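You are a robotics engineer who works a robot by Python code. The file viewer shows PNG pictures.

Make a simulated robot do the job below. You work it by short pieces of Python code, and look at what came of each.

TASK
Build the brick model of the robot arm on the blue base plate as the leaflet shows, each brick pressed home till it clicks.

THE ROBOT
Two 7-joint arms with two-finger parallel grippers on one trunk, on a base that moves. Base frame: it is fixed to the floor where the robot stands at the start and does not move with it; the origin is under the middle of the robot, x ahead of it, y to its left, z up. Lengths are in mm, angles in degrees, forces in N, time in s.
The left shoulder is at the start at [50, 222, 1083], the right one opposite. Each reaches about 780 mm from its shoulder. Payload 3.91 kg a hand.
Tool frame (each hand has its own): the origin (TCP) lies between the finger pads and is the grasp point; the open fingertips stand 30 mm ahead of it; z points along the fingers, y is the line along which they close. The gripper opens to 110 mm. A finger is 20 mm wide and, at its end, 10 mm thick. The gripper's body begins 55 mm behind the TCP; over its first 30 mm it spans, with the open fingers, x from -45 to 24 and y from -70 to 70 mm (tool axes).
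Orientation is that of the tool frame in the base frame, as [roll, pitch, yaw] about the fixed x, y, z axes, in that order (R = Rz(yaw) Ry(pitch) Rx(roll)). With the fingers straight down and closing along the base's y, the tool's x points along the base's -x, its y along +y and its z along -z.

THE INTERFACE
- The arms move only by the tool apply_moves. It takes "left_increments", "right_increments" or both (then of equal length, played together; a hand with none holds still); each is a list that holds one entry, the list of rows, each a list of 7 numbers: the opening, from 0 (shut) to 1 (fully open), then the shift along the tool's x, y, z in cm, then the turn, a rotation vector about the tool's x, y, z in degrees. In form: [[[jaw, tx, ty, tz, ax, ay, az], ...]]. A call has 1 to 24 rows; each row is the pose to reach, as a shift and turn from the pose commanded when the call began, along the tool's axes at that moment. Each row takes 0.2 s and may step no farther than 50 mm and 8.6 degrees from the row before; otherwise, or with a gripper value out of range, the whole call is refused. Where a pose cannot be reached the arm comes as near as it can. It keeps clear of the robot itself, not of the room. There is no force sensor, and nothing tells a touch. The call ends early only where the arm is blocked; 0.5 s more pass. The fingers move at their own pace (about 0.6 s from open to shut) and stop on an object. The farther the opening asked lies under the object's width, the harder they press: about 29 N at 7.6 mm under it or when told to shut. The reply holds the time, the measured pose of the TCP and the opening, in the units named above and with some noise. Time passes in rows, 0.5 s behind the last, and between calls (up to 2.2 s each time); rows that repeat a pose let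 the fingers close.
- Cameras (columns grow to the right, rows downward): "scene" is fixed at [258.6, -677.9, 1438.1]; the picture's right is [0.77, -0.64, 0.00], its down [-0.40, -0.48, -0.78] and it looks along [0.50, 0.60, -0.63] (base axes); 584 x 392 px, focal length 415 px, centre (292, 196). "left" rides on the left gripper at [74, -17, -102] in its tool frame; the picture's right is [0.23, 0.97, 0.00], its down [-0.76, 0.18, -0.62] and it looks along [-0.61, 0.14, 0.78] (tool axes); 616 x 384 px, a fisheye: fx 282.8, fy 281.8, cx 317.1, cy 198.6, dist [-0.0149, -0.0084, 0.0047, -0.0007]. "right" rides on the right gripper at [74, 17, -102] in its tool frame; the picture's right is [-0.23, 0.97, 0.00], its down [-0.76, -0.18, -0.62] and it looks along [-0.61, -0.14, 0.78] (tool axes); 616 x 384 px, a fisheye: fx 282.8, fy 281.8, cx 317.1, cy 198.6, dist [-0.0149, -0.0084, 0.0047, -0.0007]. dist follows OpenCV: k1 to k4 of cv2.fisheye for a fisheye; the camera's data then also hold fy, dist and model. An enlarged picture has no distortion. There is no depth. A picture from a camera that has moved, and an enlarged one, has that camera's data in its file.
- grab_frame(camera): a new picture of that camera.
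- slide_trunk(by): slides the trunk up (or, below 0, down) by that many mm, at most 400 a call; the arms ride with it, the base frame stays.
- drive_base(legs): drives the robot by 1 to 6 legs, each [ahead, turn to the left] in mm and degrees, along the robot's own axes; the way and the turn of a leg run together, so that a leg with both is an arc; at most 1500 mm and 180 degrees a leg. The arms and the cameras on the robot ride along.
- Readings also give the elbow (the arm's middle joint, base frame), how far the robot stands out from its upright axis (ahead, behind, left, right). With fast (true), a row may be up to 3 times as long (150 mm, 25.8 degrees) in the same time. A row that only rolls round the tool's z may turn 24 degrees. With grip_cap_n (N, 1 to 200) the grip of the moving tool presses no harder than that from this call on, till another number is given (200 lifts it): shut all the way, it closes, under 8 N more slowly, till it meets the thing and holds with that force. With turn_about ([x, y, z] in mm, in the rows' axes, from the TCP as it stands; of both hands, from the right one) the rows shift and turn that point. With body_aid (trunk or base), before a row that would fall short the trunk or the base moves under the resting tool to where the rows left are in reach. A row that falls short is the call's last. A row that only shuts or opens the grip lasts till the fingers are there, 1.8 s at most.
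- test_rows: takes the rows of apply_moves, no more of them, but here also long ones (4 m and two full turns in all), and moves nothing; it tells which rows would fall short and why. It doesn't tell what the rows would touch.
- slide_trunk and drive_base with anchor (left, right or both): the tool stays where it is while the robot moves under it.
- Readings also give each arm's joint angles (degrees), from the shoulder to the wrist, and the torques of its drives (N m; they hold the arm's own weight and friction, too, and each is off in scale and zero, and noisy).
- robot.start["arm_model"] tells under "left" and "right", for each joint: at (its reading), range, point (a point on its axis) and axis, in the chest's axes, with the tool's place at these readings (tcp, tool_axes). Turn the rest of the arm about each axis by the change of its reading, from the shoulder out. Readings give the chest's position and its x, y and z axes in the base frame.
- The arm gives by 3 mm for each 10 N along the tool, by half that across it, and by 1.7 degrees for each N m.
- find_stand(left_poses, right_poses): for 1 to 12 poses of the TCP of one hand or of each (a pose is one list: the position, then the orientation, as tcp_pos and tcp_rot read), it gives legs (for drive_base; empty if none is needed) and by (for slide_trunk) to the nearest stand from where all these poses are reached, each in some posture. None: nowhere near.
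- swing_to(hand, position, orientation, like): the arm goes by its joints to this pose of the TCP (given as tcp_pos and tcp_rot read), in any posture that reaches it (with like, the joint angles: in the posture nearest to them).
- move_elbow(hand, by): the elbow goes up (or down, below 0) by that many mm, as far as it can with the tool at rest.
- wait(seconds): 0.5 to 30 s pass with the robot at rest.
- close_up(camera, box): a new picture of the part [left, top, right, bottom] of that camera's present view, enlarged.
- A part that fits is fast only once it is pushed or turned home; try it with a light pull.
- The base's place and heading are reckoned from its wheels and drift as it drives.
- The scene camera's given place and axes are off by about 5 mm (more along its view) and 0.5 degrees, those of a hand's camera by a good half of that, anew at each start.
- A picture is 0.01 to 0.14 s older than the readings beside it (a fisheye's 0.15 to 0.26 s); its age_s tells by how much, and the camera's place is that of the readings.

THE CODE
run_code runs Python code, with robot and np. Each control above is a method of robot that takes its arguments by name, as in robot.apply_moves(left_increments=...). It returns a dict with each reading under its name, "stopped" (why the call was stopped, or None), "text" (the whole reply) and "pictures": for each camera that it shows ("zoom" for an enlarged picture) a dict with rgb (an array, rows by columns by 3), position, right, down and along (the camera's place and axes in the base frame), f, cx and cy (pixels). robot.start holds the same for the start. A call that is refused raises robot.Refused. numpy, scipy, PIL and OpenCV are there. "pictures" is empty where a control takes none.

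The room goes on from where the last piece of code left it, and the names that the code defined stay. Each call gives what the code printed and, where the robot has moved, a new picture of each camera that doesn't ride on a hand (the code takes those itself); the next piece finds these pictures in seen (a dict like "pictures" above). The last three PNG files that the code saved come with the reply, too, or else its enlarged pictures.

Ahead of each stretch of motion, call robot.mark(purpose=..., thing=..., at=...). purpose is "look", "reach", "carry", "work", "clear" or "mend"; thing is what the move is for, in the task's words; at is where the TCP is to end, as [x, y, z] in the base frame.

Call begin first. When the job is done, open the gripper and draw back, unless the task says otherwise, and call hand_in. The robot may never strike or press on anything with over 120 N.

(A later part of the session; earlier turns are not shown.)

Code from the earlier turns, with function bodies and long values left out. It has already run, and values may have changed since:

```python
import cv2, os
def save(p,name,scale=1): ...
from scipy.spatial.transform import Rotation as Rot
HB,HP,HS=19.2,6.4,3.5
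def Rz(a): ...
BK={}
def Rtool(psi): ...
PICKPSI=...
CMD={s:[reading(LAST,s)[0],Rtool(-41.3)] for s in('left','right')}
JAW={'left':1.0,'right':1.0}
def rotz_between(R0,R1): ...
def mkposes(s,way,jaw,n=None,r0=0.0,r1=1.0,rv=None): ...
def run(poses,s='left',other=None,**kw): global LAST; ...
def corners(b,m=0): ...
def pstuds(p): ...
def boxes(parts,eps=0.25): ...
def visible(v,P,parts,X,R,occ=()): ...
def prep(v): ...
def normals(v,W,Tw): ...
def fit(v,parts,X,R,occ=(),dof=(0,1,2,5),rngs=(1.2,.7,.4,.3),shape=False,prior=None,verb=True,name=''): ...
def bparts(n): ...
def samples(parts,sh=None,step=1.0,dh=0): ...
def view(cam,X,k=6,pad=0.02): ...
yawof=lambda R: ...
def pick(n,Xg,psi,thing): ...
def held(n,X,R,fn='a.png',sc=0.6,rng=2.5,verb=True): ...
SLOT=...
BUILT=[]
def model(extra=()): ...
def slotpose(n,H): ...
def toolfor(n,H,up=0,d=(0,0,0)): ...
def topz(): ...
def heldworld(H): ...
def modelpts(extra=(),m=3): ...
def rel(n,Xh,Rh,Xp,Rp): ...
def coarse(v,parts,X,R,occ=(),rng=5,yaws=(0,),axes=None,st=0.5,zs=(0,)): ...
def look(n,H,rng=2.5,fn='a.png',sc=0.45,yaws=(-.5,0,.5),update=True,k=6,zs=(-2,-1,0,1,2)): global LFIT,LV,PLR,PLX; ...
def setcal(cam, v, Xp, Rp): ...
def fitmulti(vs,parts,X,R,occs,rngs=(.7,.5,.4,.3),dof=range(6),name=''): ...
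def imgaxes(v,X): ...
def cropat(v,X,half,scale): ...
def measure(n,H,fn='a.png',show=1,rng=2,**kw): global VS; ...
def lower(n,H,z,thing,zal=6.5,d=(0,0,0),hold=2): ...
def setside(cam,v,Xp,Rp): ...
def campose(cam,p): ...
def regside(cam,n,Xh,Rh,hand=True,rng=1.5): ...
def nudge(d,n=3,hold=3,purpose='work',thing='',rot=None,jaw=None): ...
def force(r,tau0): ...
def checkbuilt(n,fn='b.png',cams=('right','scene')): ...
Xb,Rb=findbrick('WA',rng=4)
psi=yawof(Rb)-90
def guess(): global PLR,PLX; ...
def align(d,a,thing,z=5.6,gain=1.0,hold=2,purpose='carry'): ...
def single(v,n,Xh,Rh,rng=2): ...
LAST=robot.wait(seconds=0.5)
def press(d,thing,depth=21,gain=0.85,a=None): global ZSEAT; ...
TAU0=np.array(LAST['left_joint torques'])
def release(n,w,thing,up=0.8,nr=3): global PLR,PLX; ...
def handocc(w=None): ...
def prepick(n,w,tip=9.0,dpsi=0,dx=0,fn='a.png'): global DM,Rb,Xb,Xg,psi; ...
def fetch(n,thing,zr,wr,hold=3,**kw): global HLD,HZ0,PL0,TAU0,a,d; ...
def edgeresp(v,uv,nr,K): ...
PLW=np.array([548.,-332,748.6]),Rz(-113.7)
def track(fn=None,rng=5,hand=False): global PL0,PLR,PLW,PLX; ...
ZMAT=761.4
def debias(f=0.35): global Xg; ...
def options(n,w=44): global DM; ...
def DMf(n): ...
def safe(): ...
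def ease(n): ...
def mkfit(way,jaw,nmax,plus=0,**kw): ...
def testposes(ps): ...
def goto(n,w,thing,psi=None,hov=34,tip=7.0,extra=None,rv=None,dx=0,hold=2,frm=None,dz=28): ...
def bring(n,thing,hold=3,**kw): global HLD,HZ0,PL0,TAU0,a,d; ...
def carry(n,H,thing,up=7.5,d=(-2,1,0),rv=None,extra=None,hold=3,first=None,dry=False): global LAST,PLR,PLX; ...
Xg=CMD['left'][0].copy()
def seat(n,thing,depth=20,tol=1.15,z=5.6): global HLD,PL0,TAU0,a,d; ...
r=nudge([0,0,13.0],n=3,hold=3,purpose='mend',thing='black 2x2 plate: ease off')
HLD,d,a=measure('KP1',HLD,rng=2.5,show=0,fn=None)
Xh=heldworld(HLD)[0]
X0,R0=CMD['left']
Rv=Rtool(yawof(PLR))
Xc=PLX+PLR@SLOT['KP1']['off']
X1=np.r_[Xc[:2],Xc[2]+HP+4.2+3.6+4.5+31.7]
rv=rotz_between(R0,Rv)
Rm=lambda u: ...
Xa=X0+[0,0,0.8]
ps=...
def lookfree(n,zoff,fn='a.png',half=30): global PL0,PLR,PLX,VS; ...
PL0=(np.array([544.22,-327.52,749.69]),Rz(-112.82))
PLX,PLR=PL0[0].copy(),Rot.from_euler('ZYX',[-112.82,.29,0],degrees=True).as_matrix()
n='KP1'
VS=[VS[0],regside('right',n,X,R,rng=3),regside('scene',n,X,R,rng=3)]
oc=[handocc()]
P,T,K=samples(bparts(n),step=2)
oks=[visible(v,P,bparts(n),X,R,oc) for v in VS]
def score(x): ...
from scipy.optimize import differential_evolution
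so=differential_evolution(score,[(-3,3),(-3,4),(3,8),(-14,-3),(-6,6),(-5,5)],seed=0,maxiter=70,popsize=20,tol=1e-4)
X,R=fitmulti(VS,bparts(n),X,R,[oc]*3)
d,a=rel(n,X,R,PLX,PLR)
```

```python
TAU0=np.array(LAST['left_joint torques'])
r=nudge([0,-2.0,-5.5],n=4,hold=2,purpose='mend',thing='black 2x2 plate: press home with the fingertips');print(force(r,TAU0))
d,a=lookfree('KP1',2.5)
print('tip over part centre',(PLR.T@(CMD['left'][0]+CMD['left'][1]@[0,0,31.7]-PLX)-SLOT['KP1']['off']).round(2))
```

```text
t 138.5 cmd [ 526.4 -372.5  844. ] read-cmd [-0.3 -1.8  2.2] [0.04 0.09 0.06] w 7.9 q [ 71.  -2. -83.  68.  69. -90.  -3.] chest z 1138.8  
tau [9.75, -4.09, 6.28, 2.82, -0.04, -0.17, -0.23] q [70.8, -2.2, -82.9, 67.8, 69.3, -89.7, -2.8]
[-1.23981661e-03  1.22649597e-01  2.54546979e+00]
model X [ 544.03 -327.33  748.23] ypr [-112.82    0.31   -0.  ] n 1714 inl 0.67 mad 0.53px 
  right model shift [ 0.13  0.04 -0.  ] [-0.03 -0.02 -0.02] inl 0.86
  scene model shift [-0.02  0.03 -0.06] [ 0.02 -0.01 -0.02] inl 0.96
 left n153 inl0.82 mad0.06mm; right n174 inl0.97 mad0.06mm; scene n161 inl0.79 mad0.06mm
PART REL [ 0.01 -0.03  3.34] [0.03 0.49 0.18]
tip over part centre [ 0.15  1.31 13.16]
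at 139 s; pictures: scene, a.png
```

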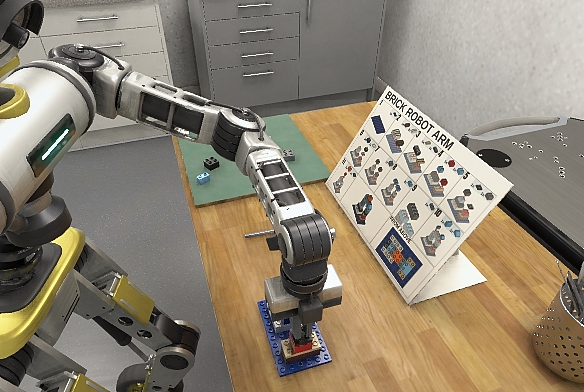

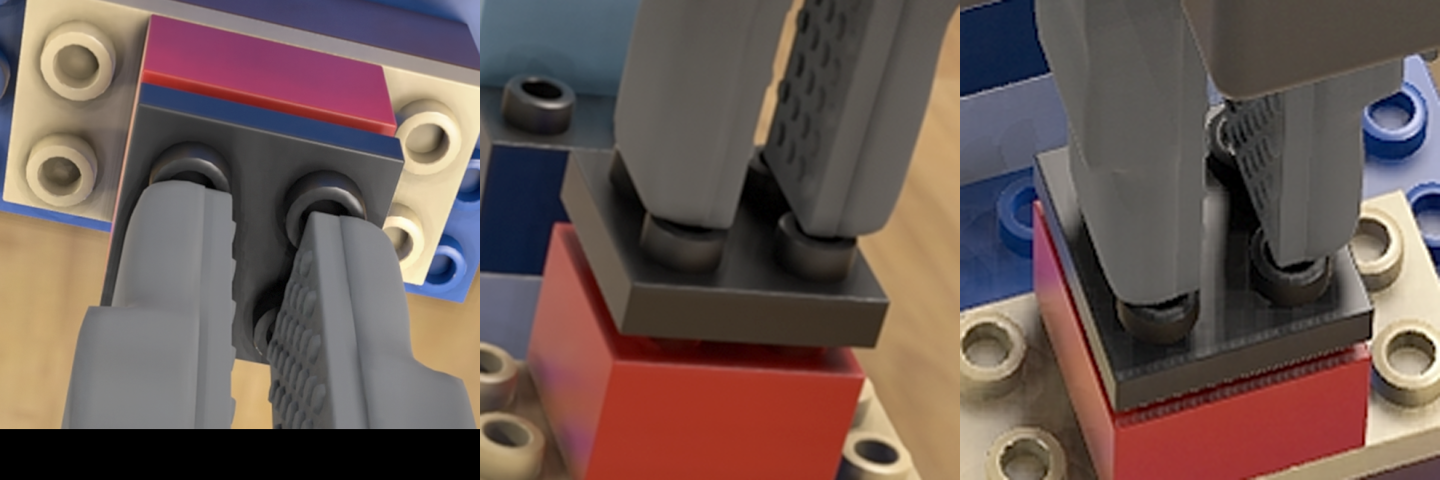

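```python
r=nudge([0,0,-15.5],n=4,hold=2,purpose='work',thing='black 2x2 plate: press home');print(force(r,TAU0))
d,a=lookfree('KP1',0.3)
```

```text
t 139.8 cmd [ 526.4 -372.5  828.5] read-cmd [-0.8 -2.  14. ] [-0.3  -0.2   0.06] w 7.9 q [ 70.  -2. -83.  67.  69. -89.  -3.] chest z 1138.0  
tau [2.48, -1.92, -1.71, 1.67, 0.1, 0.61, -0.19] q [70.3, -2.3, -83.0, 67.4, 68.7, -89.2, -3.1]
[ 0.26912996  0.07351121 23.70813836]
model X [ 543.87 -327.01  736.45] ypr [-112.78    0.51   -0.3 ] n 1696 inl 0.66 mad 0.55px 
  right model shift [ 0.51  0.72 -0.44] [-0.08  0.08 -0.  ] inl 0.86
  scene model shift [-0.02  0.   -0.09] [0.   0.02 0.  ] inl 0.95
 left n150 inl0.81 mad0.04mm; right n170 inl0.85 mad0.08mm; scene n160 inl0.79 mad0.07mm
PART REL [ 0.17 -0.13  0.04] [-0.42 -0.5  -0.09]
at 140 s; pictures: scene, a.png
```

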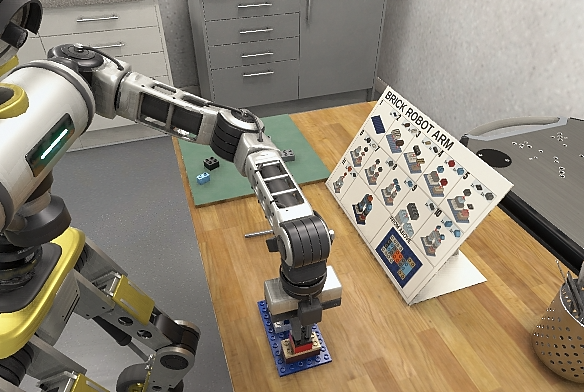

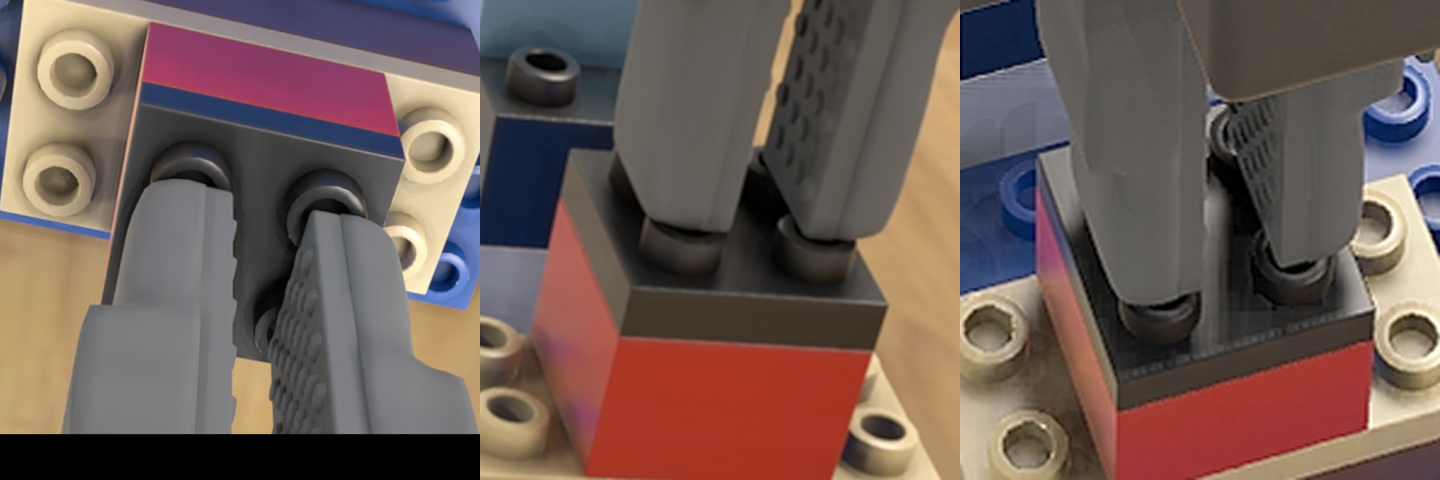

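```python
BUILT.append('KP1');PLX,PLR=PLW[0].copy(),PLW[1].copy()
def goto(n,w,thing,psi=None,hov=34,tip=7.0,extra=None,rv=None,dx=0,hold=2,frm=None,dz=28,rise=0):
    psi=PICKPSI[n] if psi is None else psi;Rt=Rtool(psi)
    Xt=BK[n]['c']+DMf(n)+[0,0,30+tip+hov]+Rt[:,0]*dx;X0=CMD['left'][0];j0=JAW['left']
    zc=max(topz()+32+28,X0[2]+40+rise);z1=Xt[2]+dz
    pre=np.r_[Xt[:2]+0.12*(X0-Xt)[:2],z1+8] if frm is None else np.array(frm,float)
    way=[X0+[0,0,24+rise],np.r_[X0[:2],max(X0[2]+44+rise,zc-6)],np.r_[X0[:2]+0.14*(Xt-X0)[:2],zc+10]]+(extra or [])+[pre,np.r_[Xt[:2],z1-6],(Xt,Rt)]
    ps=mkfit(way,lambda u:j0+(w/110-j0)*np.clip((u-.15)/.4,0,1),23,r0=0.08,r1=0.93,rv=rv);testposes(ps)
    ps+=[ps[-1]]*min(hold,max(0,24-len(ps)));print(len(ps),'rows')
    robot.mark(purpose='reach',thing=thing,at=list(map(float,Xt)))
    return run(ps)
goto('GC',46,'grey 2x2 brick',psi=-35.5,rise=10)
prepick('GC',46,tip=7);Xg[2]=ZMAT+37
track();checkbuilt('KP1',fn=None)
```

```text
21 rows
t 144.2 cmd [897.1 215.4 832.4] read-cmd [2.1 0.4 1.1] [ 0.06  0.08 -0.  ] w 45.7 q [ 49.  85. -69.  70.  94. -71. -11.] chest z 1138.0  
GC X [896.98 214.54 760.21] ypr [-36.03   0.28  -0.49] n 318 inl 0.84 mad 0.20px 
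  vs map [ 2.2 -2.6 -1.8]
grasp [897.  214.5 797.2] -36.0 [(22.4, 'B3A'), (39.7, 'G4')]
plate moved [-0.25 -0.05  0.  ] -0.02 inl 0.92 now [ 543.9 -329.1  748.6] -112.62
  right model shift [-0.13 -0.11 -0.16] [-0.02  0.02  0.05] inl 0.87
  scene model shift [ 0.42 -0.12  0.68] [ 0.04 -0.06 -0.01] inl 0.94
 right n243 inl0.88 mad0.13mm; scene n282 inl0.84 mad0.10mm
PLACED KP1 [ 0.15  0.02 -0.  ] [-0.3  -0.15 -0.11]
at 144 s; pictures: scene, a.png
```

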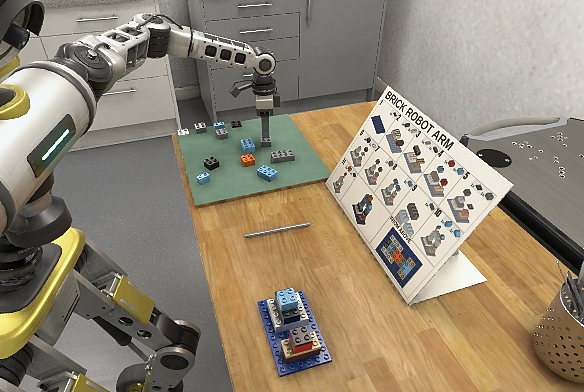

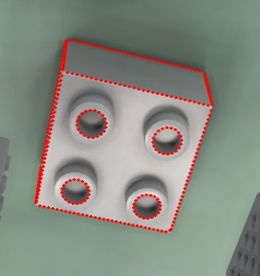

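```python
def touch(n,thing,gain=0.85,zc=1.4):
    global ZSEAT,HLD,d,a
    X0,R0=CMD['left'];lat=PLR@np.array([-d[0],-d[1],0])*gain;ZSEAT=X0[2]-d[2]
    ps=[(X0+lat+np.array([0,0,z-d[2]]),R0,0.0) for z in[max(4.8,d[2]-1.0),3.9,2.5,zc]]
    robot.mark(purpose='work',thing=thing+': set on the studs',at=list(map(float,ps[-1][0])))
    r=run(ps+[ps[-1]]*1);print('F',force(r,TAU0).round(1))
    guess();HLD,d,a=measure(n,HLD,rng=2.5,show=0)
    return d[2]<3.85 and np.abs(d[:2]).max()<0.45 and abs(a[2])<0.8
def home(n,thing,depth):
    global HLD,d,a
    X0,R0=CMD['left'];X1=np.r_[X0[:2],ZSEAT-depth];k=max(2,int(np.ceil((X0[2]-X1[2])/5.5)))
    ps=[(X0+(X1-X0)*u,R0,0.0) for u in np.arange(1,k+1)/k]
    robot.mark(purpose='work',thing=thing+': press home',at=list(map(float,X1)))
    r=run(ps+[ps[-1]]*2);print('F',force(r,TAU0).round(1))
    guess();HLD,d,a=measure(n,HLD,rng=2.5,show=0)
def seat(n,thing,depth=20,tol=1.15,z=5.6):
    global HLD,d,a,PL0,TAU0
    align(d,a,thing,hold=3,gain=1.0,z=z)
    guess();HLD,d,a=measure(n,HLD,rng=2,fn='a.png');ds=single(VS[2],n,*heldworld(HLD));PL0=(PLX.copy(),PLR.copy());TAU0=np.array(LAST['left_joint torques'])
    if np.abs(ds-d).max()<0.6: d=(d+ds)/2
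    if np.abs(d[:2]).max()>tol or abs(a[2])>0.8 or not 4.3<d[2]<7.5: print('NOT ALIGNED');return
    if touch(n,thing): home(n,thing,depth)
    else: print('NOT CAUGHT')
def fetch(n,thing,zr,wr,**kw):
    global HLD
    pick(n,Xg,psi,thing)
    HLD=held(n,np.r_[Xb[:2],ZMAT],Rb,fn='a.png',rng=3,sc=.4)
    assert zr[0]<HLD[0][2]<zr[1] and wr-3<LAST['left_grip_width']<wr+.5 and abs(HLD[0][1])<1.2
    bring(n,thing,**kw)
debias()
fetch('GC','grey 2x2 brick',(35,40),31.5,d=(-2,1,0))
if safe(): seat('GC','grey 2x2 brick',depth=13.5)
```

```text
t 145.9 cmd [897.7 214.7 798.4] read-cmd [ 0.3 -0.9  0.4] [-0.    0.    0.13] w 30.7 q [ 48.  82. -73.  66.  95. -66. -13.] chest z 1141.4  
held GC X [897.43 214.81 761.48] ypr [-36.01  -0.    -0.4 ] n 205 inl 0.80 mad 0.27px 
  in tool [ 0.32 -0.06 36.92]
22 rows
t 150.4 cmd [ 557.8 -298.4  857. ] read-cmd [ 0.2 -0.  -0.6] [ 0.09 -0.04  0.04] w 30.7 q [ 69.  14. -80.  90.  69. -94.   2.] chest z 1138.7  
held X [ 557.87 -298.06  820.09] ypr [-1.127e+02 -2.000e-02 -4.800e-01] n 206 inl 0.86 mad 0.27px 
model X [ 543.92 -328.62  749.12] ypr [-1.1284e+02  1.3000e-01 -1.1000e-01] n 1802 inl 0.68 mad 0.45px 
  in tool [ 0.3  -0.1  36.93]  REL to seat [-1.75  0.85  6.89] tilt/yaw [-0.37 -0.16  0.14]
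  right model shift [ 0.2  -0.15  0.05] [-0.1  -0.01  0.  ] inl 0.80
  scene model shift [-0.03 -0.02 -0.06] [-0.02  0.02 -0.  ] inl 0.91
 left n206 inl0.98 mad0.04mm; right n206 inl0.74 mad0.14mm; scene n160 inl0.89 mad0.06mm
JOINT REL [-1.9   0.8   7.13] tilt/yaw [-0.35 -0.11  0.12]
    scene alone (same z) [-2.12  0.82  6.89] [-0.37 -0.16  0.45] inl 0.94
t 151.5 cmd [ 556.1 -299.8  855.5] read-cmd [-0.5 -0.4 -0.8] [-0.3   0.07  0.16] w 30.7 q [ 69.  14. -81.  90.  69. -93.   2.] chest z 1138.7  
held X [ 556.41 -299.51  818.54] ypr [-1.128e+02  1.100e-01 -8.000e-02] n 206 inl 0.84 mad 0.29px 
model X [ 543.82 -327.75  749.47] ypr [-113.02    0.32   -0.26] n 1806 inl 0.68 mad 0.52px 
  in tool [ 0.29 -0.08 36.94]  REL to seat [0.7  0.24 4.9 ] tilt/yaw [ 0.18 -0.2   0.23]
  right model shift [-0.05  0.14 -0.09] [ 0.03 -0.   -0.  ] inl 0.82
  scene model shift [ 0.03 -0.    0.04] [ 0.   -0.01  0.01] inl 0.91
 left n206 inl0.97 mad0.04mm; right n206 inl0.78 mad0.11mm; scene n158 inl0.89 mad0.07mm
JOINT REL [0.56 0.17 5.13] tilt/yaw [ 0.2  -0.14  0.13]
    scene alone (same z) [0.61 0.07 5.13] [ 0.19 -0.14  0.46] inl 0.92
t 152.6 cmd [ 556.2 -299.3  851.8] read-cmd [-0.6  0.1  2.1] [-0.39  0.11  0.16] w 30.7 q [ 68.  14. -81.  90.  69. -93.   2.] chest z 1138.8  
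F [-0.3 -0.1  6.2]
held X [ 556.49 -299.    814.81] ypr [-1.1285e+02  1.0000e-01 -1.4000e-01] n 206 inl 0.85 mad 0.24px 
model X [ 543.4  -327.76  746.58] ypr [-113.01    0.4    -0.22] n 1795 inl 0.66 mad 0.47px 
  in tool [ 0.29 -0.1  36.94]  REL to seat [-0.05  0.55  4.02] tilt/yaw [ 0.09 -0.29  0.15]
  right model shift [ 0.18  0.11 -0.06] [-0.01  0.03  0.01] inl 0.81
  scene model shift [ 0.  0. -0.] [ 0.  0. -0.] inl 0.92
 left n206 inl0.97 mad0.03mm; right n206 inl0.76 mad0.11mm; scene n158 inl0.90 mad0.04mm
JOINT REL [-0.16  0.54  4.17] tilt/yaw [ 0.16 -0.22  0.18]
NOT CAUGHT
at 153 s; pictures: scene, a.png
```

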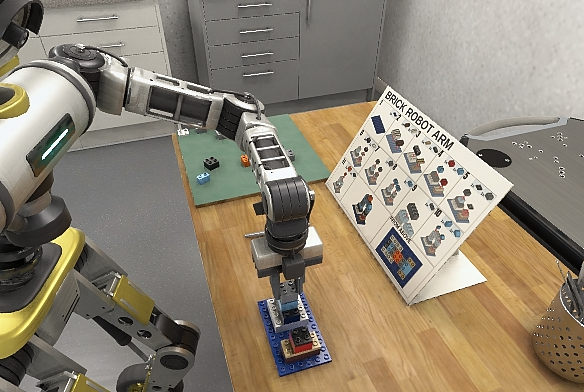

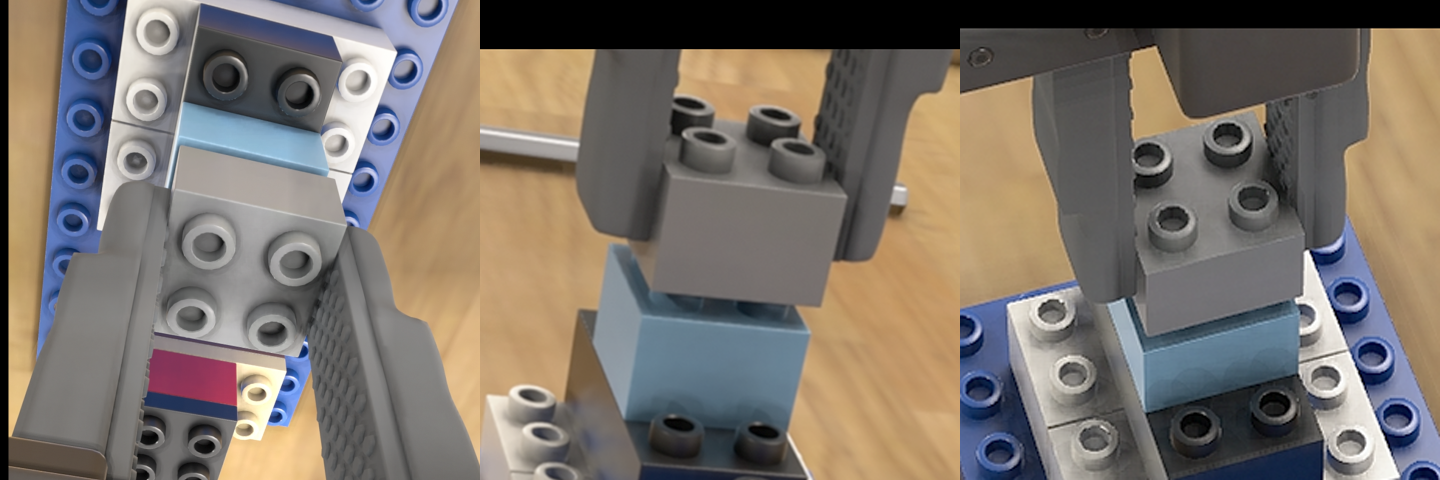

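```python
def caught(): return d[2]<3.85 and np.abs(d[:2]).max()<0.4 and abs(a[2])<0.8
def slide(n,thing,extra=0.6,dz=0.6):
    global HLD,d,a
    e=np.array([d[0],d[1],0]);v=-e*(1+extra/max(np.linalg.norm(e),.3));v[2]=dz
    r=nudge(v,n=1,hold=3,thing=thing+': set on the studs',rot=[0,0,-a[2]] if abs(a[2])>.4 else None);print('F',force(r,TAU0).round(1))
    guess();HLD,d,a=measure(n,HLD,rng=2.5,show=0)
slide('GC','grey 2x2 brick')
if caught(): home('GC','grey 2x2 brick',13.5)
```

```text
t 153.5 cmd [ 555.1 -299.2  852.4] read-cmd [0.  1.  0.3] [-0.25 -0.06  0.16] w 30.7 q [ 68.  14. -81.  90.  68. -93.   2.] chest z 1138.7  
tau [9.05, -3.12, 7.0, 3.17, 0.07, 0.09, -0.21] q [68.3, 13.9, -80.9, 89.8, 68.4, -93.3, 2.3]
F [-0.4  0.7  2.8]
held X [ 555.36 -298.89  815.41] ypr [-1.1286e+02  9.0000e-02 -9.0000e-02] n 206 inl 0.88 mad 0.31px 
model X [ 542.99 -327.8   748.31] ypr [-112.8     0.34   -0.3 ] n 1843 inl 0.68 mad 0.47px 
  in tool [ 0.28 -0.07 36.95]  REL to seat [ 0.16 -0.15  2.92] tilt/yaw [ 0.21 -0.25 -0.07]
  right model shift [ 0.26 -0.15 -0.04] [-0.01 -0.07  0.11] inl 0.82
  scene model shift [ 0.35 -0.12  0.08] [-0.01  0.01  0.15] inl 0.92
 left n206 inl0.98 mad0.03mm; right n207 inl0.74 mad0.09mm; scene n159 inl0.89 mad0.05mm
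JOINT REL [ 0.02 -0.12  3.14] tilt/yaw [ 0.38 -0.16 -0.02]
t 154.6 cmd [ 555.1 -299.2  836.9] read-cmd [-1.6 -1.1 13. ] [-0.15 -0.1   0.16] w 30.7 q [ 68.  14. -81.  89.  68. -93.   2.] chest z 1139.3  
F [-2.6 -1.3 25.2]
held X [ 555.37 -298.94  799.87] ypr [-1.1282e+02  8.0000e-02 -8.0000e-02] n 206 inl 0.91 mad 0.21px 
model X [ 542.96 -327.75  735.98] ypr [-112.75    0.33   -0.35] n 1801 inl 0.68 mad 0.48px 
  in tool [ 0.24 -0.04 36.98]  REL to seat [ 0.27 -0.08 -0.28] tilt/yaw [ 0.27 -0.25 -0.08]
  right model shift [ 1.11  0.68 -0.54] [-0.12  0.1   0.07] inl 0.81
  scene model shift [ 0.45  0.01 -0.16] [0.01 0.01 0.05] inl 0.92
 left n206 inl0.99 mad0.03mm; right n205 inl0.76 mad0.10mm; scene n157 inl0.91 mad0.07mm
JOINT REL [ 0.12 -0.14 -0.02] tilt/yaw [ 0.23 -0.19 -0.16]
at 155 s; pictures: scene, a.png
```

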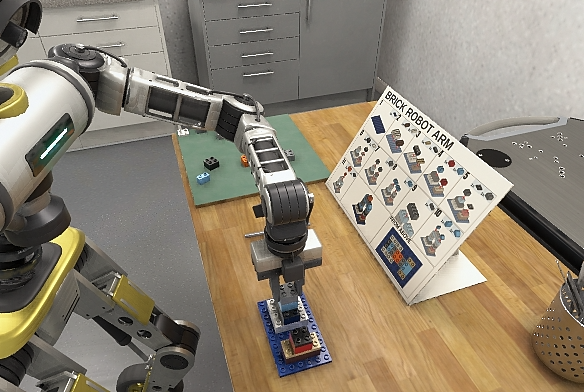

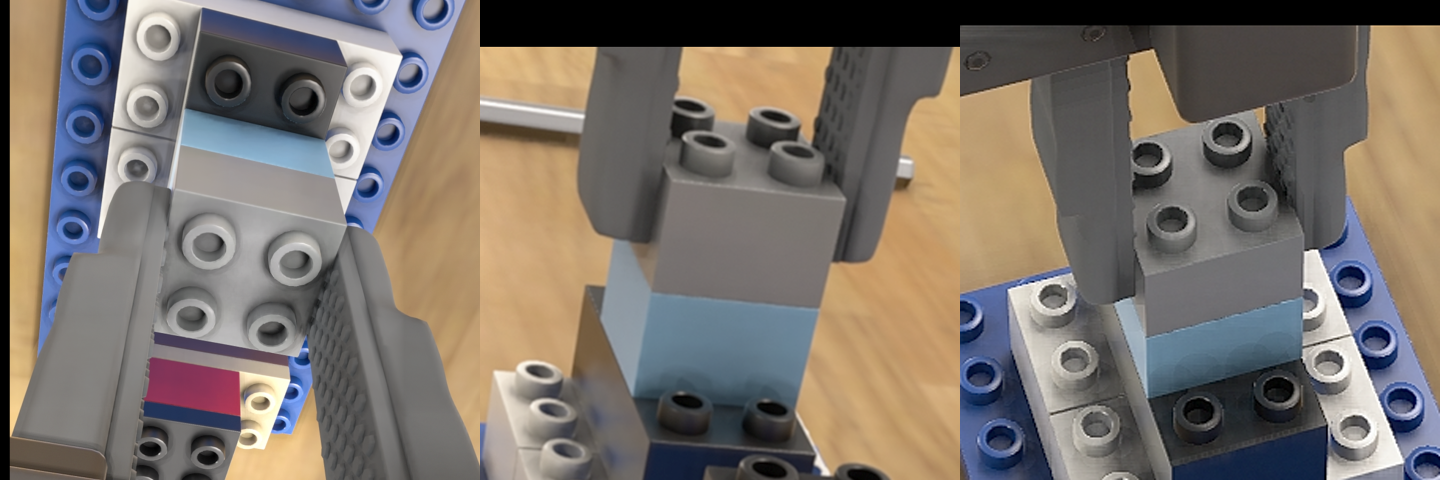

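```python
for n in('WP','K2'): options(n)
release('GC',43,'grey 2x2 brick',up=0.0)
goto('WP',44,'white 2x2 plate',psi=-20.75,tip=3.5,hov=32,extra=[np.array([725,30,925.])],dz=22)
prepick('WP',44,tip=3.5);Xg[2]=ZMAT+33.4
track();checkbuilt('GC',fn=None)
```

```text
WP -110.8 [(5.9, 'GA'), (65.5, 'SL')]
WP -20.8 [(29.2, 'GA'), (85.1, 'GB')]
K2 -177.8 [(29.4, 'B1'), (62.7, 'O')]
K2 -87.8 [(27.5, 'B1'), (49.2, 'O')]
t 155.9 cmd [ 555.1 -299.2  850.4] read-cmd [-0.9 -0.6 -0.7] [-0.04  0.18  0.06] w 43.4 q [ 68.  14. -81.  90.  68. -93.   2.] chest z 1139.1  
23 rows
t 160.6 cmd [733.5 435.3 826.9] read-cmd [1.2 0.9 1.2] [-0.02  0.22 -0.05] w 43.4 q [  64.  119. -109.   81.  113.  -52.  -28.] chest z 1140.0  
WP X [733.53 432.01 760.78] ypr [-21.27   0.05   0.06] n 282 inl 0.99 mad 0.16px 
  vs map [ 4.3 -3.3 -1.2]
grasp [733.5 432.  794.3] -21.3 [(28.9, 'GA'), (85.4, 'GB')]
plate moved [ 0.79 -1.46  0.  ] 0.22 inl 0.92 now [ 542.3 -329.2  748.6] -112.4
  right model shift [-0.08 -0.12 -0.16] [-0.04  0.04  0.04] inl 0.83
  scene model shift [ 0.3  -0.07  0.47] [ 0.02 -0.01 -0.02] inl 0.92
 right n276 inl0.89 mad0.08mm; scene n299 inl0.97 mad0.04mm
PLACED GC [-0.12 -0.09  0.01] [ 0.31  0.11 -0.11]
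at 161 s; pictures: scene, a.png
```

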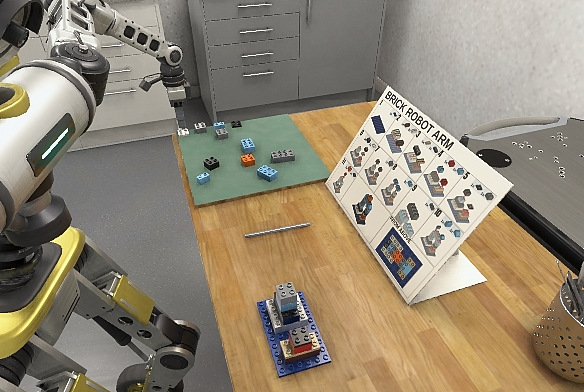

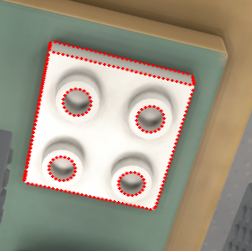

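```python
def pick(n,Xg,psi,thing,cap=None):
    robot.mark(purpose='reach',thing=thing,at=list(map(float,Xg)))
    X0=CMD['left'][0];top=np.array([Xg[0],Xg[1],Xg[2]+0.55*(X0[2]-Xg[2])])
    ps=mkposes('left',[top,(Xg,Rtool(psi))],JAW['left'],n=5,r1=0.55)
    ps+= [ps[-1]]+[(ps[-1][0],ps[-1][1],0.0)]
    return run(ps,**({'grip_cap_n':cap} if cap else {}))
debias();Xg[2]=795.0
pick('WP',Xg,psi,'white 2x2 plate',cap=5)
HLD=held('WP',np.r_[Xb[:2],ZMAT],Rb,fn='a.png',rng=3,sc=.4)
```

```text
t 163.6 cmd [733.9 432.3 795. ] read-cmd [ 1.3 -0.3 -0.2] [-0.15  0.17 -0.13] w 31.1 q [  66.  115. -116.   79.  115.  -47.  -28.] chest z 1140.0  
held WP X [733.5  432.78 761.86] ypr [-21.37  -0.23   3.03] n 205 inl 0.86 mad 0.28px 
  in tool [ 0.58  0.26 33.14]
at 164 s; pictures: scene, a.png
```

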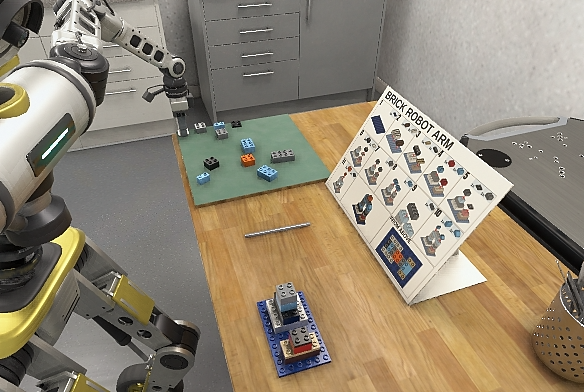

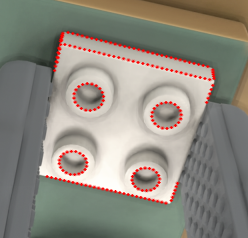

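```python
_run=run;CAPNEXT=[200]
def run(poses,s='left',other=None,**kw):
    if CAPNEXT and 'grip_cap_n' not in kw: kw['grip_cap_n']=CAPNEXT.pop()
    return _run(poses,s,other,**kw)
bring('WP','white 2x2 plate',d=(-2,0.5,0),extra=[np.array([725,30,915.])])
```

```text
24 rows
t 168.8 cmd [ 526.3 -373.2  846.8] read-cmd [-0.3 -0.8  0.5] [-0.17 -0.07  0.02] w 30.6 q [ 69.  -3. -79.  66.  69. -92.  -5.] chest z 1141.1  
held X [ 525.23 -371.92  813.82] ypr [-1.1237e+02 -0.0000e+00  7.0000e-02] n 203 inl 0.85 mad 0.19px 
model X [ 541.79 -327.64  749.42] ypr [-112.58    0.45   -0.15] n 1664 inl 0.63 mad 0.60px 
  in tool [ 0.61  0.27 33.03]  REL to seat [-1.26  1.54  7.17] tilt/yaw [ 0.22 -0.45  0.21]
  right model shift [0.28 0.01 0.09] [-0.03 -0.1  -0.05] inl 0.83
  scene model shift [-0.22  0.04 -0.44] [-0.03 -0.03  0.02] inl 0.92
 left n202 inl0.96 mad0.04mm; right n163 inl0.92 mad0.15mm; scene n136 inl0.87 mad0.10mm
JOINT REL [-1.28  1.48  7.1 ] tilt/yaw [ 0.21 -0.17  0.1 ]
    scene alone (same z) [-1.26  1.37  7.16] [ 0.22 -0.45  0.08] inl 0.94
at 169 s; pictures: scene, a.png
```

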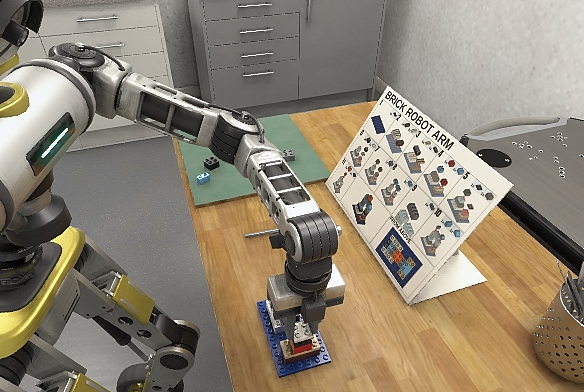

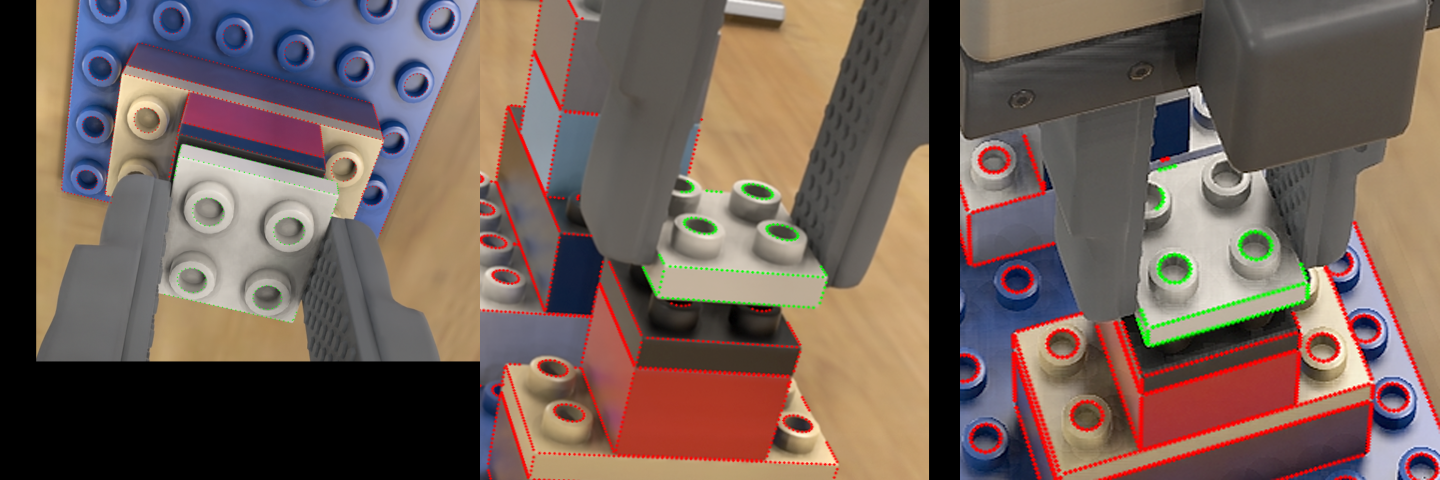

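```python
def setdown(n,thing,zc=2.3,gain=1.0):
    global ZSEAT,HLD,d,a
    X0,R0=CMD['left'];piv=X0+R0@HLD[0];ZSEAT=X0[2]-d[2]
    dR=Rot.from_rotvec(PLR@np.radians(-np.array(a))).as_matrix();R1=dR@R0;rv=rotz_between(R0,R1)
    Xz=lambda z:piv+PLR@np.array([-d[0]*gain,-d[1]*gain,z-d[2]])-R1@HLD[0]
    z1=min(d[2],5.8)
    ps=[(X0+(Xz(z1)-X0)*.7,Rot.from_rotvec(rv*.7).as_matrix()@R0,0.0),(Xz(z1),R1,0.0),(Xz(5.2),R1,0.0),(Xz(4.4),R1,0.0),(Xz(3.3),R1,0.0),(Xz(zc),R1,0.0)]
    robot.mark(purpose='work',thing=thing+': set on the studs',at=list(map(float,ps[-1][0])))
    r=run(ps+[ps[-1]]*2);print('F',force(r,TAU0).round(1))
    guess();HLD,d,a=measure(n,HLD,rng=2.5,show=0)
def slide(n,thing,extra=0.6,dz=0.0):
    global HLD,d,a
    e=np.array([d[0],d[1],0]);v=-e*(1+extra/max(np.linalg.norm(e),.3));v[2]=dz
    r=nudge(v,n=1,hold=3,thing=thing+': set on the studs',rot=[0,0,-a[2]] if abs(a[2])>.4 else None);print('F',force(r,TAU0).round(1))
    guess();HLD,d,a=measure(n,HLD,rng=2.5,show=0)
setdown('WP','white 2x2 plate');print(caught())
```

```text
t 170.9 cmd [ 524.5 -373.9  842. ] read-cmd [0.3 0.7 1.3] [-0.22  0.27  0.02] w 30.6 q [ 68.  -3. -79.  65.  69. -92.  -5.] chest z 1141.1  
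F [ 1.3 -0.1  2.5]
held X [ 523.33 -372.51  808.88] ypr [-112.51    0.21   -0.25] n 203 inl 0.86 mad 0.18px 
model X [ 542.04 -327.57  748.57] ypr [-112.7     0.58    0.14] n 1623 inl 0.65 mad 0.57px 
  in tool [ 0.58  0.24 33.16]  REL to seat [0.06 0.22 3.2 ] tilt/yaw [-0.39 -0.38  0.19]
  right model shift [-0.17 -0.11  0.08] [-0.    0.03 -0.03] inl 0.81
  scene model shift [-0.49 -0.11 -0.17] [-0.    0.06 -0.02] inl 0.93
 left n202 inl0.96 mad0.03mm; right n163 inl0.93 mad0.12mm; scene n134 inl0.92 mad0.10mm
JOINT REL [0.01 0.17 3.19] tilt/yaw [-0.3  -0.07  0.1 ]
True
at 171 s; pictures: scene, a.png
```

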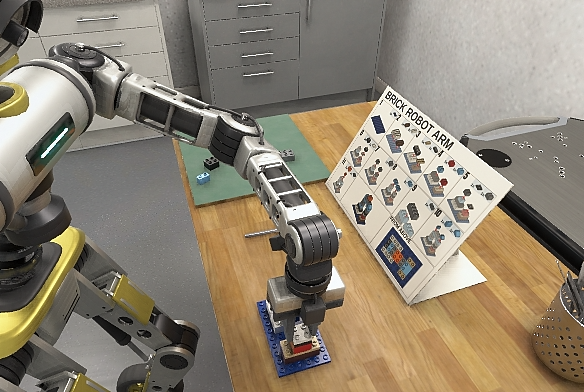

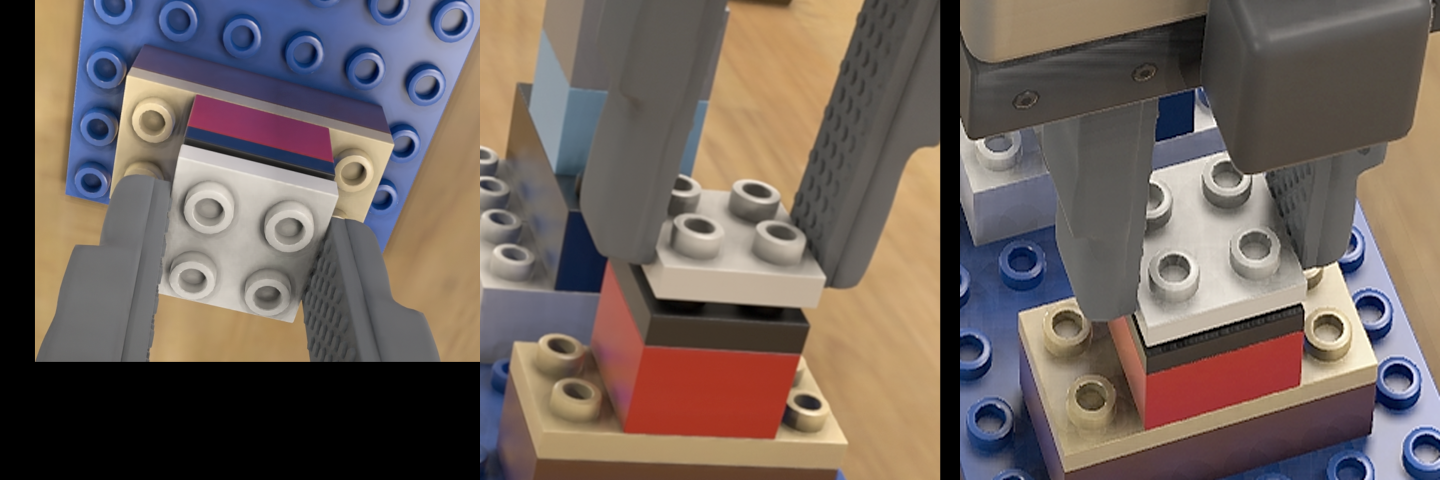

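```python
home('WP','white 2x2 plate',12)
```

```text
t 172.0 cmd [ 524.5 -373.9  827.7] read-cmd [ 0.6 -0.6 10.7] [-0.3   0.08 -0.08] w 30.6 q [ 68.  -4. -79.  64.  68. -91.  -6.] chest z 1141.6  
F [-3.4 -1.7 22.3]
held X [ 523.32 -372.52  794.91] ypr [-112.59    0.4    -0.48] n 202 inl 0.87 mad 0.20px 
model X [ 541.87 -327.34  738.18] ypr [-1.1269e+02  6.0000e-01 -9.0000e-02] n 1572 inl 0.61 mad 0.64px 
  in tool [ 0.57  0.22 32.84]  REL to seat [ 0.24  0.22 -0.36] tilt/yaw [-0.39 -0.2   0.1 ]
  right model shift [ 0.48  0.8  -0.8 ] [-0.09  0.12  0.02] inl 0.83
  scene model shift [-0.08  0.02 -0.13] [-0.02  0.03  0.01] inl 0.92
 left n202 inl0.96 mad0.04mm; right n162 inl0.92 mad0.11mm; scene n134 inl0.87 mad0.06mm
JOINT REL [ 0.09  0.17 -0.17] tilt/yaw [-0.18  0.19  0.08]
at 172 s; pictures: scene, a.png
```

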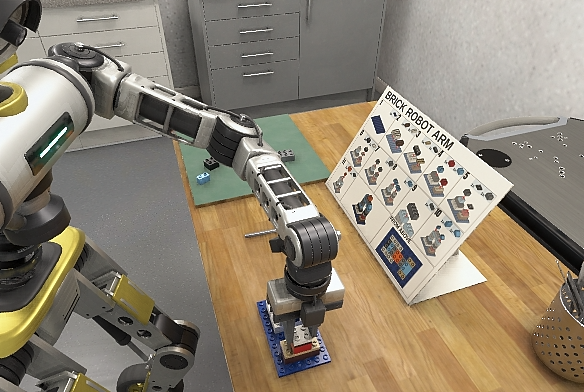

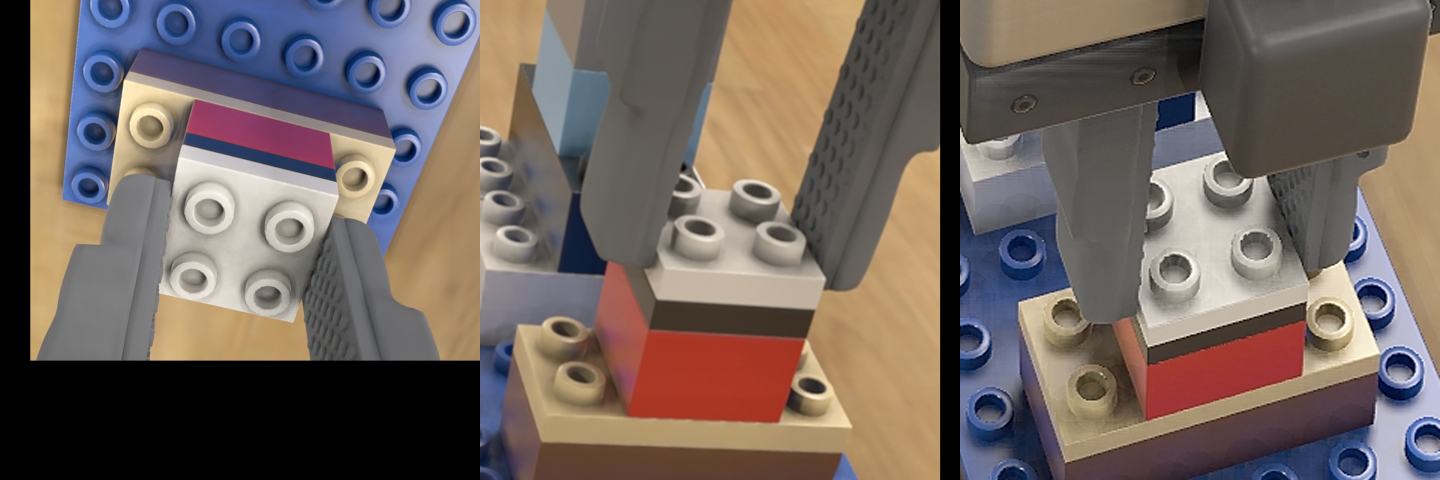

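```python
release('WP',43,'white 2x2 plate',up=0.3)
goto('K2',46,'black 2x2 brick',psi=-87.75,extra=[np.array([700,-10,905.])])
prepick('K2',46,tip=7);Xg[2]=ZMAT+37
track();checkbuilt('WP',fn=None)
```

```text
t 173.5 cmd [ 524.5 -373.9  839.6] read-cmd [ 0.8 -0.7 -1. ] [-0.39  0.12  0.12] w 42.7 q [ 68.  -3. -79.  64.  68. -91.  -5.] chest z 1141.7  
20 rows
t 177.6 cmd [706.9 220.4 832.4] read-cmd [-2.4  0.5 -1.6] [-0.01  0.2  -0.05] w 45.9 q [ 46. 114. -87. 119.  87. -49. -39.] chest z 1141.7  
K2 X [709.5  217.93 759.92] ypr [1.85 0.38 0.97] n 318 inl 0.68 mad 0.45px 
  vs map [ 4.9 -2.3 -2.1]
grasp [709.5 217.9 796.9] -88.2 [(27.5, 'B1'), (48.3, 'O')]
plate moved [ 0.01 -0.11  0.  ] 0.04 inl 0.94 now [ 542.2 -329.2  748.6] -112.36
  right model shift [ 0.15 -0.07 -0.1 ] [-0.05 -0.03 -0.01] inl 0.83
  scene model shift [ 0.41 -0.06  0.69] [ 0.12 -0.05 -0.03] inl 0.94
 right n243 inl0.97 mad0.07mm; scene n282 inl0.98 mad0.03mm
PLACED WP [ 0.12  0.15 -0.13] [-0.13  0.34  0.12]
at 178 s; pictures: scene, a.png
```

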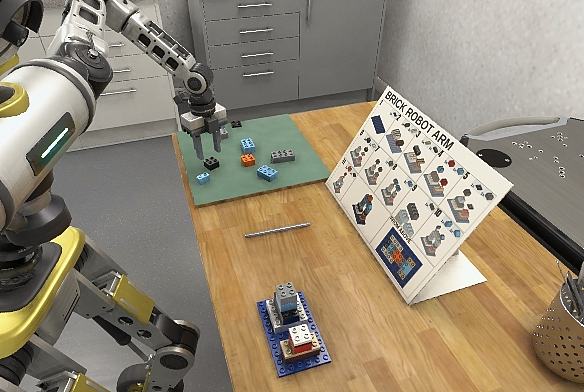

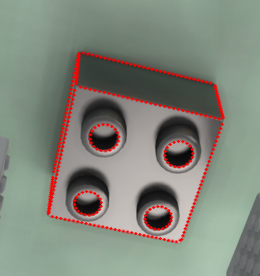

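```python
def safe(): return np.abs(d[:2]).max()<5 and 5<d[2]<10 and np.abs(a).max()<2 and LV['inl']>0.45
def place(n,thing,depth):
    if not safe(): print('UNSAFE');return
    setdown(n,thing)
    for k in range(2):
        if caught(): break
        if d[2]>3.85 and 0.25<np.linalg.norm(d[:2])<2 and np.abs(a).max()<1.5: slide(n,thing,dz=-0.8 if d[2]>4.5 else 0)
        else: break
    if caught(): home(n,thing,depth)
    else: print('NOT CAUGHT')
debias(0.5)
fetch('K2','black 2x2 brick',(35,40),31.5,d=(-2,0.5,0),extra=[np.array([700,-10,900.])])
place('K2','black 2x2 brick',13)
```

```text
t 179.5 cmd [708.3 218.2 798.4] read-cmd [-0.1  0.3  0.9] [-0.2   0.09 -0.15] w 30.6 q [ 44. 108. -90. 116.  83. -45. -37.] chest z 1141.7  
held K2 X [708.32 219.06 761.87] ypr [1.68 0.15 0.74] n 207 inl 0.63 mad 0.38px 
  in tool [ 0.89  0.06 36.53]
22 rows
t 184.0 cmd [ 524.7 -372.7  856.6] read-cmd [ 0.6 -1.7 -1.5] [-0.13 -0.05 -0.01] w 30.6 q [ 68.  -3. -78.  69.  65. -94.  -3.] chest z 1138.8  
held X [ 525.04 -372.01  820.18] ypr [-22.36   0.27   0.21] n 206 inl 0.92 mad 0.28px 
model X [ 540.77 -326.94  751.72] ypr [-1.1259e+02  3.8000e-01 -5.0000e-02] n 1909 inl 0.66 mad 0.53px 
  in tool [7.800e-01 2.000e-02 3.645e+01]  REL to seat [-0.8   2.72  4.79] tilt/yaw [-0.22 -0.17  0.22]
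  right model shift [-0.03 -0.01  0.07] [-0.02  0.01  0.03] inl 0.80
  scene model shift [-0.47  0.06 -0.8 ] [-0.18  0.07  0.04] inl 0.94
 left n208 inl0.99 mad0.08mm; right n194 inl0.75 mad0.12mm; scene n150 inl0.73 mad0.15mm
JOINT REL [-1.23  2.51  5.47] tilt/yaw [-0.34 -0.02 -0.17]
    scene alone (same z) [-1.79  2.5   4.78] [-0.22 -0.17  0.34] inl 0.90
t 185.7 cmd [ 521.7 -372.8  853.5] read-cmd [ 0.9  0.3 -0.9] [-0.02  0.27 -0.18] w 30.6 q [ 68.  -3. -78.  69.  65. -94.  -2.] chest z 1138.8  
F [-1.   0.5  0.4]
held X [ 522.22 -372.1   817.08] ypr [-22.25   0.06   0.24] n 208 inl 0.91 mad 0.26px 
model X [ 542.17 -328.1   749.77] ypr [-112.45    0.42    0.19] n 1797 inl 0.62 mad 0.53px 
  in tool [ 8.200e-01 -3.000e-02  3.637e+01]  REL to seat [-0.2  -1.4   3.67] tilt/yaw [-0.25 -0.17  0.2 ]
  right model shift [ 0.26 -0.13  0.08] [-0.03 -0.02 -0.01] inl 0.82
  scene model shift [-0.02  0.02 -0.01] [ 0.03  0.01 -0.02] inl 0.95
 left n208 inl1.00 mad0.06mm; right n194 inl0.73 mad0.13mm; scene n145 inl0.90 mad0.08mm
JOINT REL [-0.51 -1.53  4.32] tilt/yaw [-0.31 -0.23  0.04]
t 186.6 cmd [ 523.4 -374.3  853.5] read-cmd [ 0.6  0.1 -0.8] [-0.02  0.27 -0.18] w 30.6 q [ 68.  -3. -78.  69.  65. -94.  -2.] chest z 1138.8  
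tau [10.31, -4.26, 7.03, 3.52, -0.1, -0.2, -0.23] q [68.2, -2.9, -77.7, 68.6, 64.8, -93.7, -2.5]
F [-1.   0.5  0.2]
held X [ 523.95 -373.61  816.98] ypr [-22.17  -0.17   0.27] n 208 inl 0.90 mad 0.27px 
model X [ 542.23 -328.27  749.86] ypr [-112.47    0.41    0.24] n 1861 inl 0.63 mad 0.58px 
  in tool [ 0.79  0.05 36.47]  REL to seat [0.41 0.7  3.47] tilt/yaw [-0.07 -0.13  0.3 ]
  right model shift [-0.09  0.05 -0.03] [0.01 0.01 0.01] inl 0.82
  scene model shift [-0.03  0.01 -0.07] [-0.03 -0.01  0.01] inl 0.96
 left n208 inl0.99 mad0.06mm; right n193 inl0.75 mad0.13mm; scene n147 inl0.81 mad0.12mm
JOINT REL [0.09 0.45 4.11] tilt/yaw [-0.38 -0.23  0.02]
t 187.5 cmd [ 522.5 -373.7  853.5] read-cmd [ 1.4 -0.4 -0.9] [-0.02  0.27 -0.18] w 30.6 q [ 68.  -3. -78.  69.  65. -94.  -2.] chest z 1138.8  
tau [10.31, -3.85, 6.91, 3.58, -0.09, -0.2, -0.21] q [68.2, -2.9, -77.7, 68.7, 64.8, -93.7, -2.5]
F [-0.4  0.4  0.1]
held X [ 523.08 -373.    817.03] ypr [-22.17  -0.12   0.26] n 208 inl 0.88 mad 0.29px 
model X [ 541.42 -327.69  749.9 ] ypr [-112.45    0.41    0.2 ] n 1861 inl 0.64 mad 0.55px 
  in tool [ 0.81  0.04 36.42]  REL to seat [0.4  0.58 3.48] tilt/yaw [-0.08 -0.15  0.29]
  right model shift [-0.02  0.01 -0.04] [ 0.01 -0.01 -0.  ] inl 0.82
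  scene model shift [ 0.01 -0.    0.01] [-0.  0. -0.] inl 0.96
 left n208 inl0.99 mad0.06mm; right n193 inl0.75 mad0.14mm; scene n147 inl0.82 mad0.11mm
JOINT REL [0.1  0.34 4.1 ] tilt/yaw [-0.41 -0.26  0.06]
NOT CAUGHT
at 188 s; pictures: scene, a.png
```

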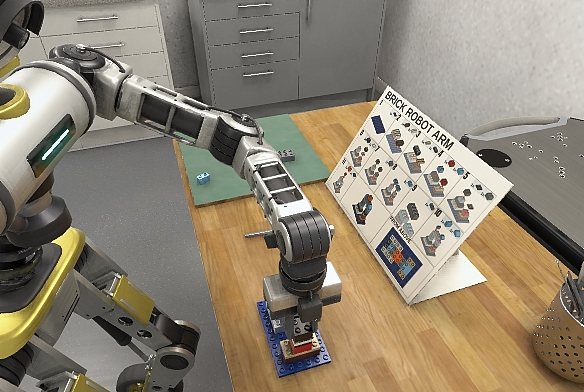

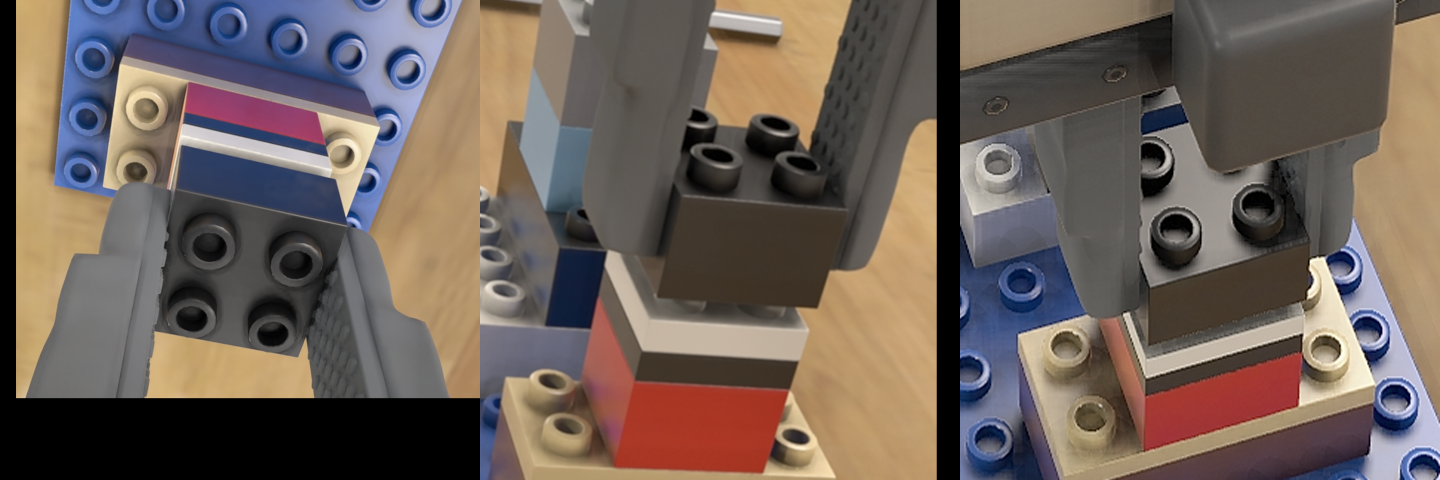

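```python
ZSEAT=CMD['left'][0][2]-4.0
r=nudge([0,-0.2,-2.2],n=2,hold=1,thing='black 2x2 brick: set on the studs');print(force(r,TAU0))
guess();HLD,d,a=measure('K2',HLD,rng=2.5,show=0)
if caught(): home('K2','black 2x2 brick',13)
```

```text
t 188.2 cmd [ 522.3 -373.6  851.3] read-cmd [-0.  -0.9  1.1] [-0.11  0.31 -0.18] w 30.6 q [ 68.  -3. -78.  69.  65. -94.  -2.] chest z 1138.8  
tau [9.06, -4.21, 5.6, 3.13, -0.11, -0.15, -0.18] q [68.1, -2.9, -77.8, 68.7, 64.7, -93.6, -2.5]
[-1.42559348  0.68872424  3.9608312 ]
held X [ 522.86 -372.88  814.9 ] ypr [-2.221e+01  1.000e-02  2.300e-01] n 208 inl 0.89 mad 0.27px 
model X [ 541.5  -327.63  748.5 ] ypr [-112.42    0.5     0.15] n 1824 inl 0.63 mad 0.56px 
  in tool [ 0.83  0.   36.35]  REL to seat [0.36 0.21 2.83] tilt/yaw [-0.16 -0.26  0.21]
  right model shift [ 0.01 -0.41  0.01] [-0.02  0.02 -0.04] inl 0.82
  scene model shift [-0.15 -0.4  -0.05] [-0.   -0.   -0.05] inl 0.96
 left n208 inl0.99 mad0.06mm; right n194 inl0.79 mad0.11mm; scene n145 inl0.85 mad0.08mm
JOINT REL [0.08 0.12 3.37] tilt/yaw [-0.06 -0.28  0.06]
t 189.3 cmd [ 522.3 -373.6  836.5] read-cmd [-0.   0.1 11.4] [-0.02  0.27 -0.18] w 30.6 q [ 68.  -3. -78.  68.  64. -93.  -3.] chest z 1138.7  
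F [-4.  -0.6 23.6]
held X [ 522.86 -372.97  799.93] ypr [-22.16  -0.09   0.21] n 207 inl 0.92 mad 0.21px 
model X [ 541.52 -327.76  737.12] ypr [-112.43    0.38    0.19] n 1755 inl 0.64 mad 0.55px 
  in tool [7.400e-01 3.000e-02 3.652e+01]  REL to seat [ 0.49  0.21 -0.86] tilt/yaw [-0.1  -0.17  0.27]
  right model shift [ 0.34  0.83 -0.79] [-0.05  0.12 -0.01] inl 0.84
  scene model shift [-0.07  0.03 -0.12] [0.03 0.06 0.  ] inl 0.96
 left n207 inl0.99 mad0.06mm; right n194 inl0.81 mad0.11mm; scene n145 inl0.88 mad0.10mm
JOINT REL [ 0.14  0.07 -0.16] tilt/yaw [-0.15 -0.2   0.05]
at 189 s; pictures: scene, a.png
```

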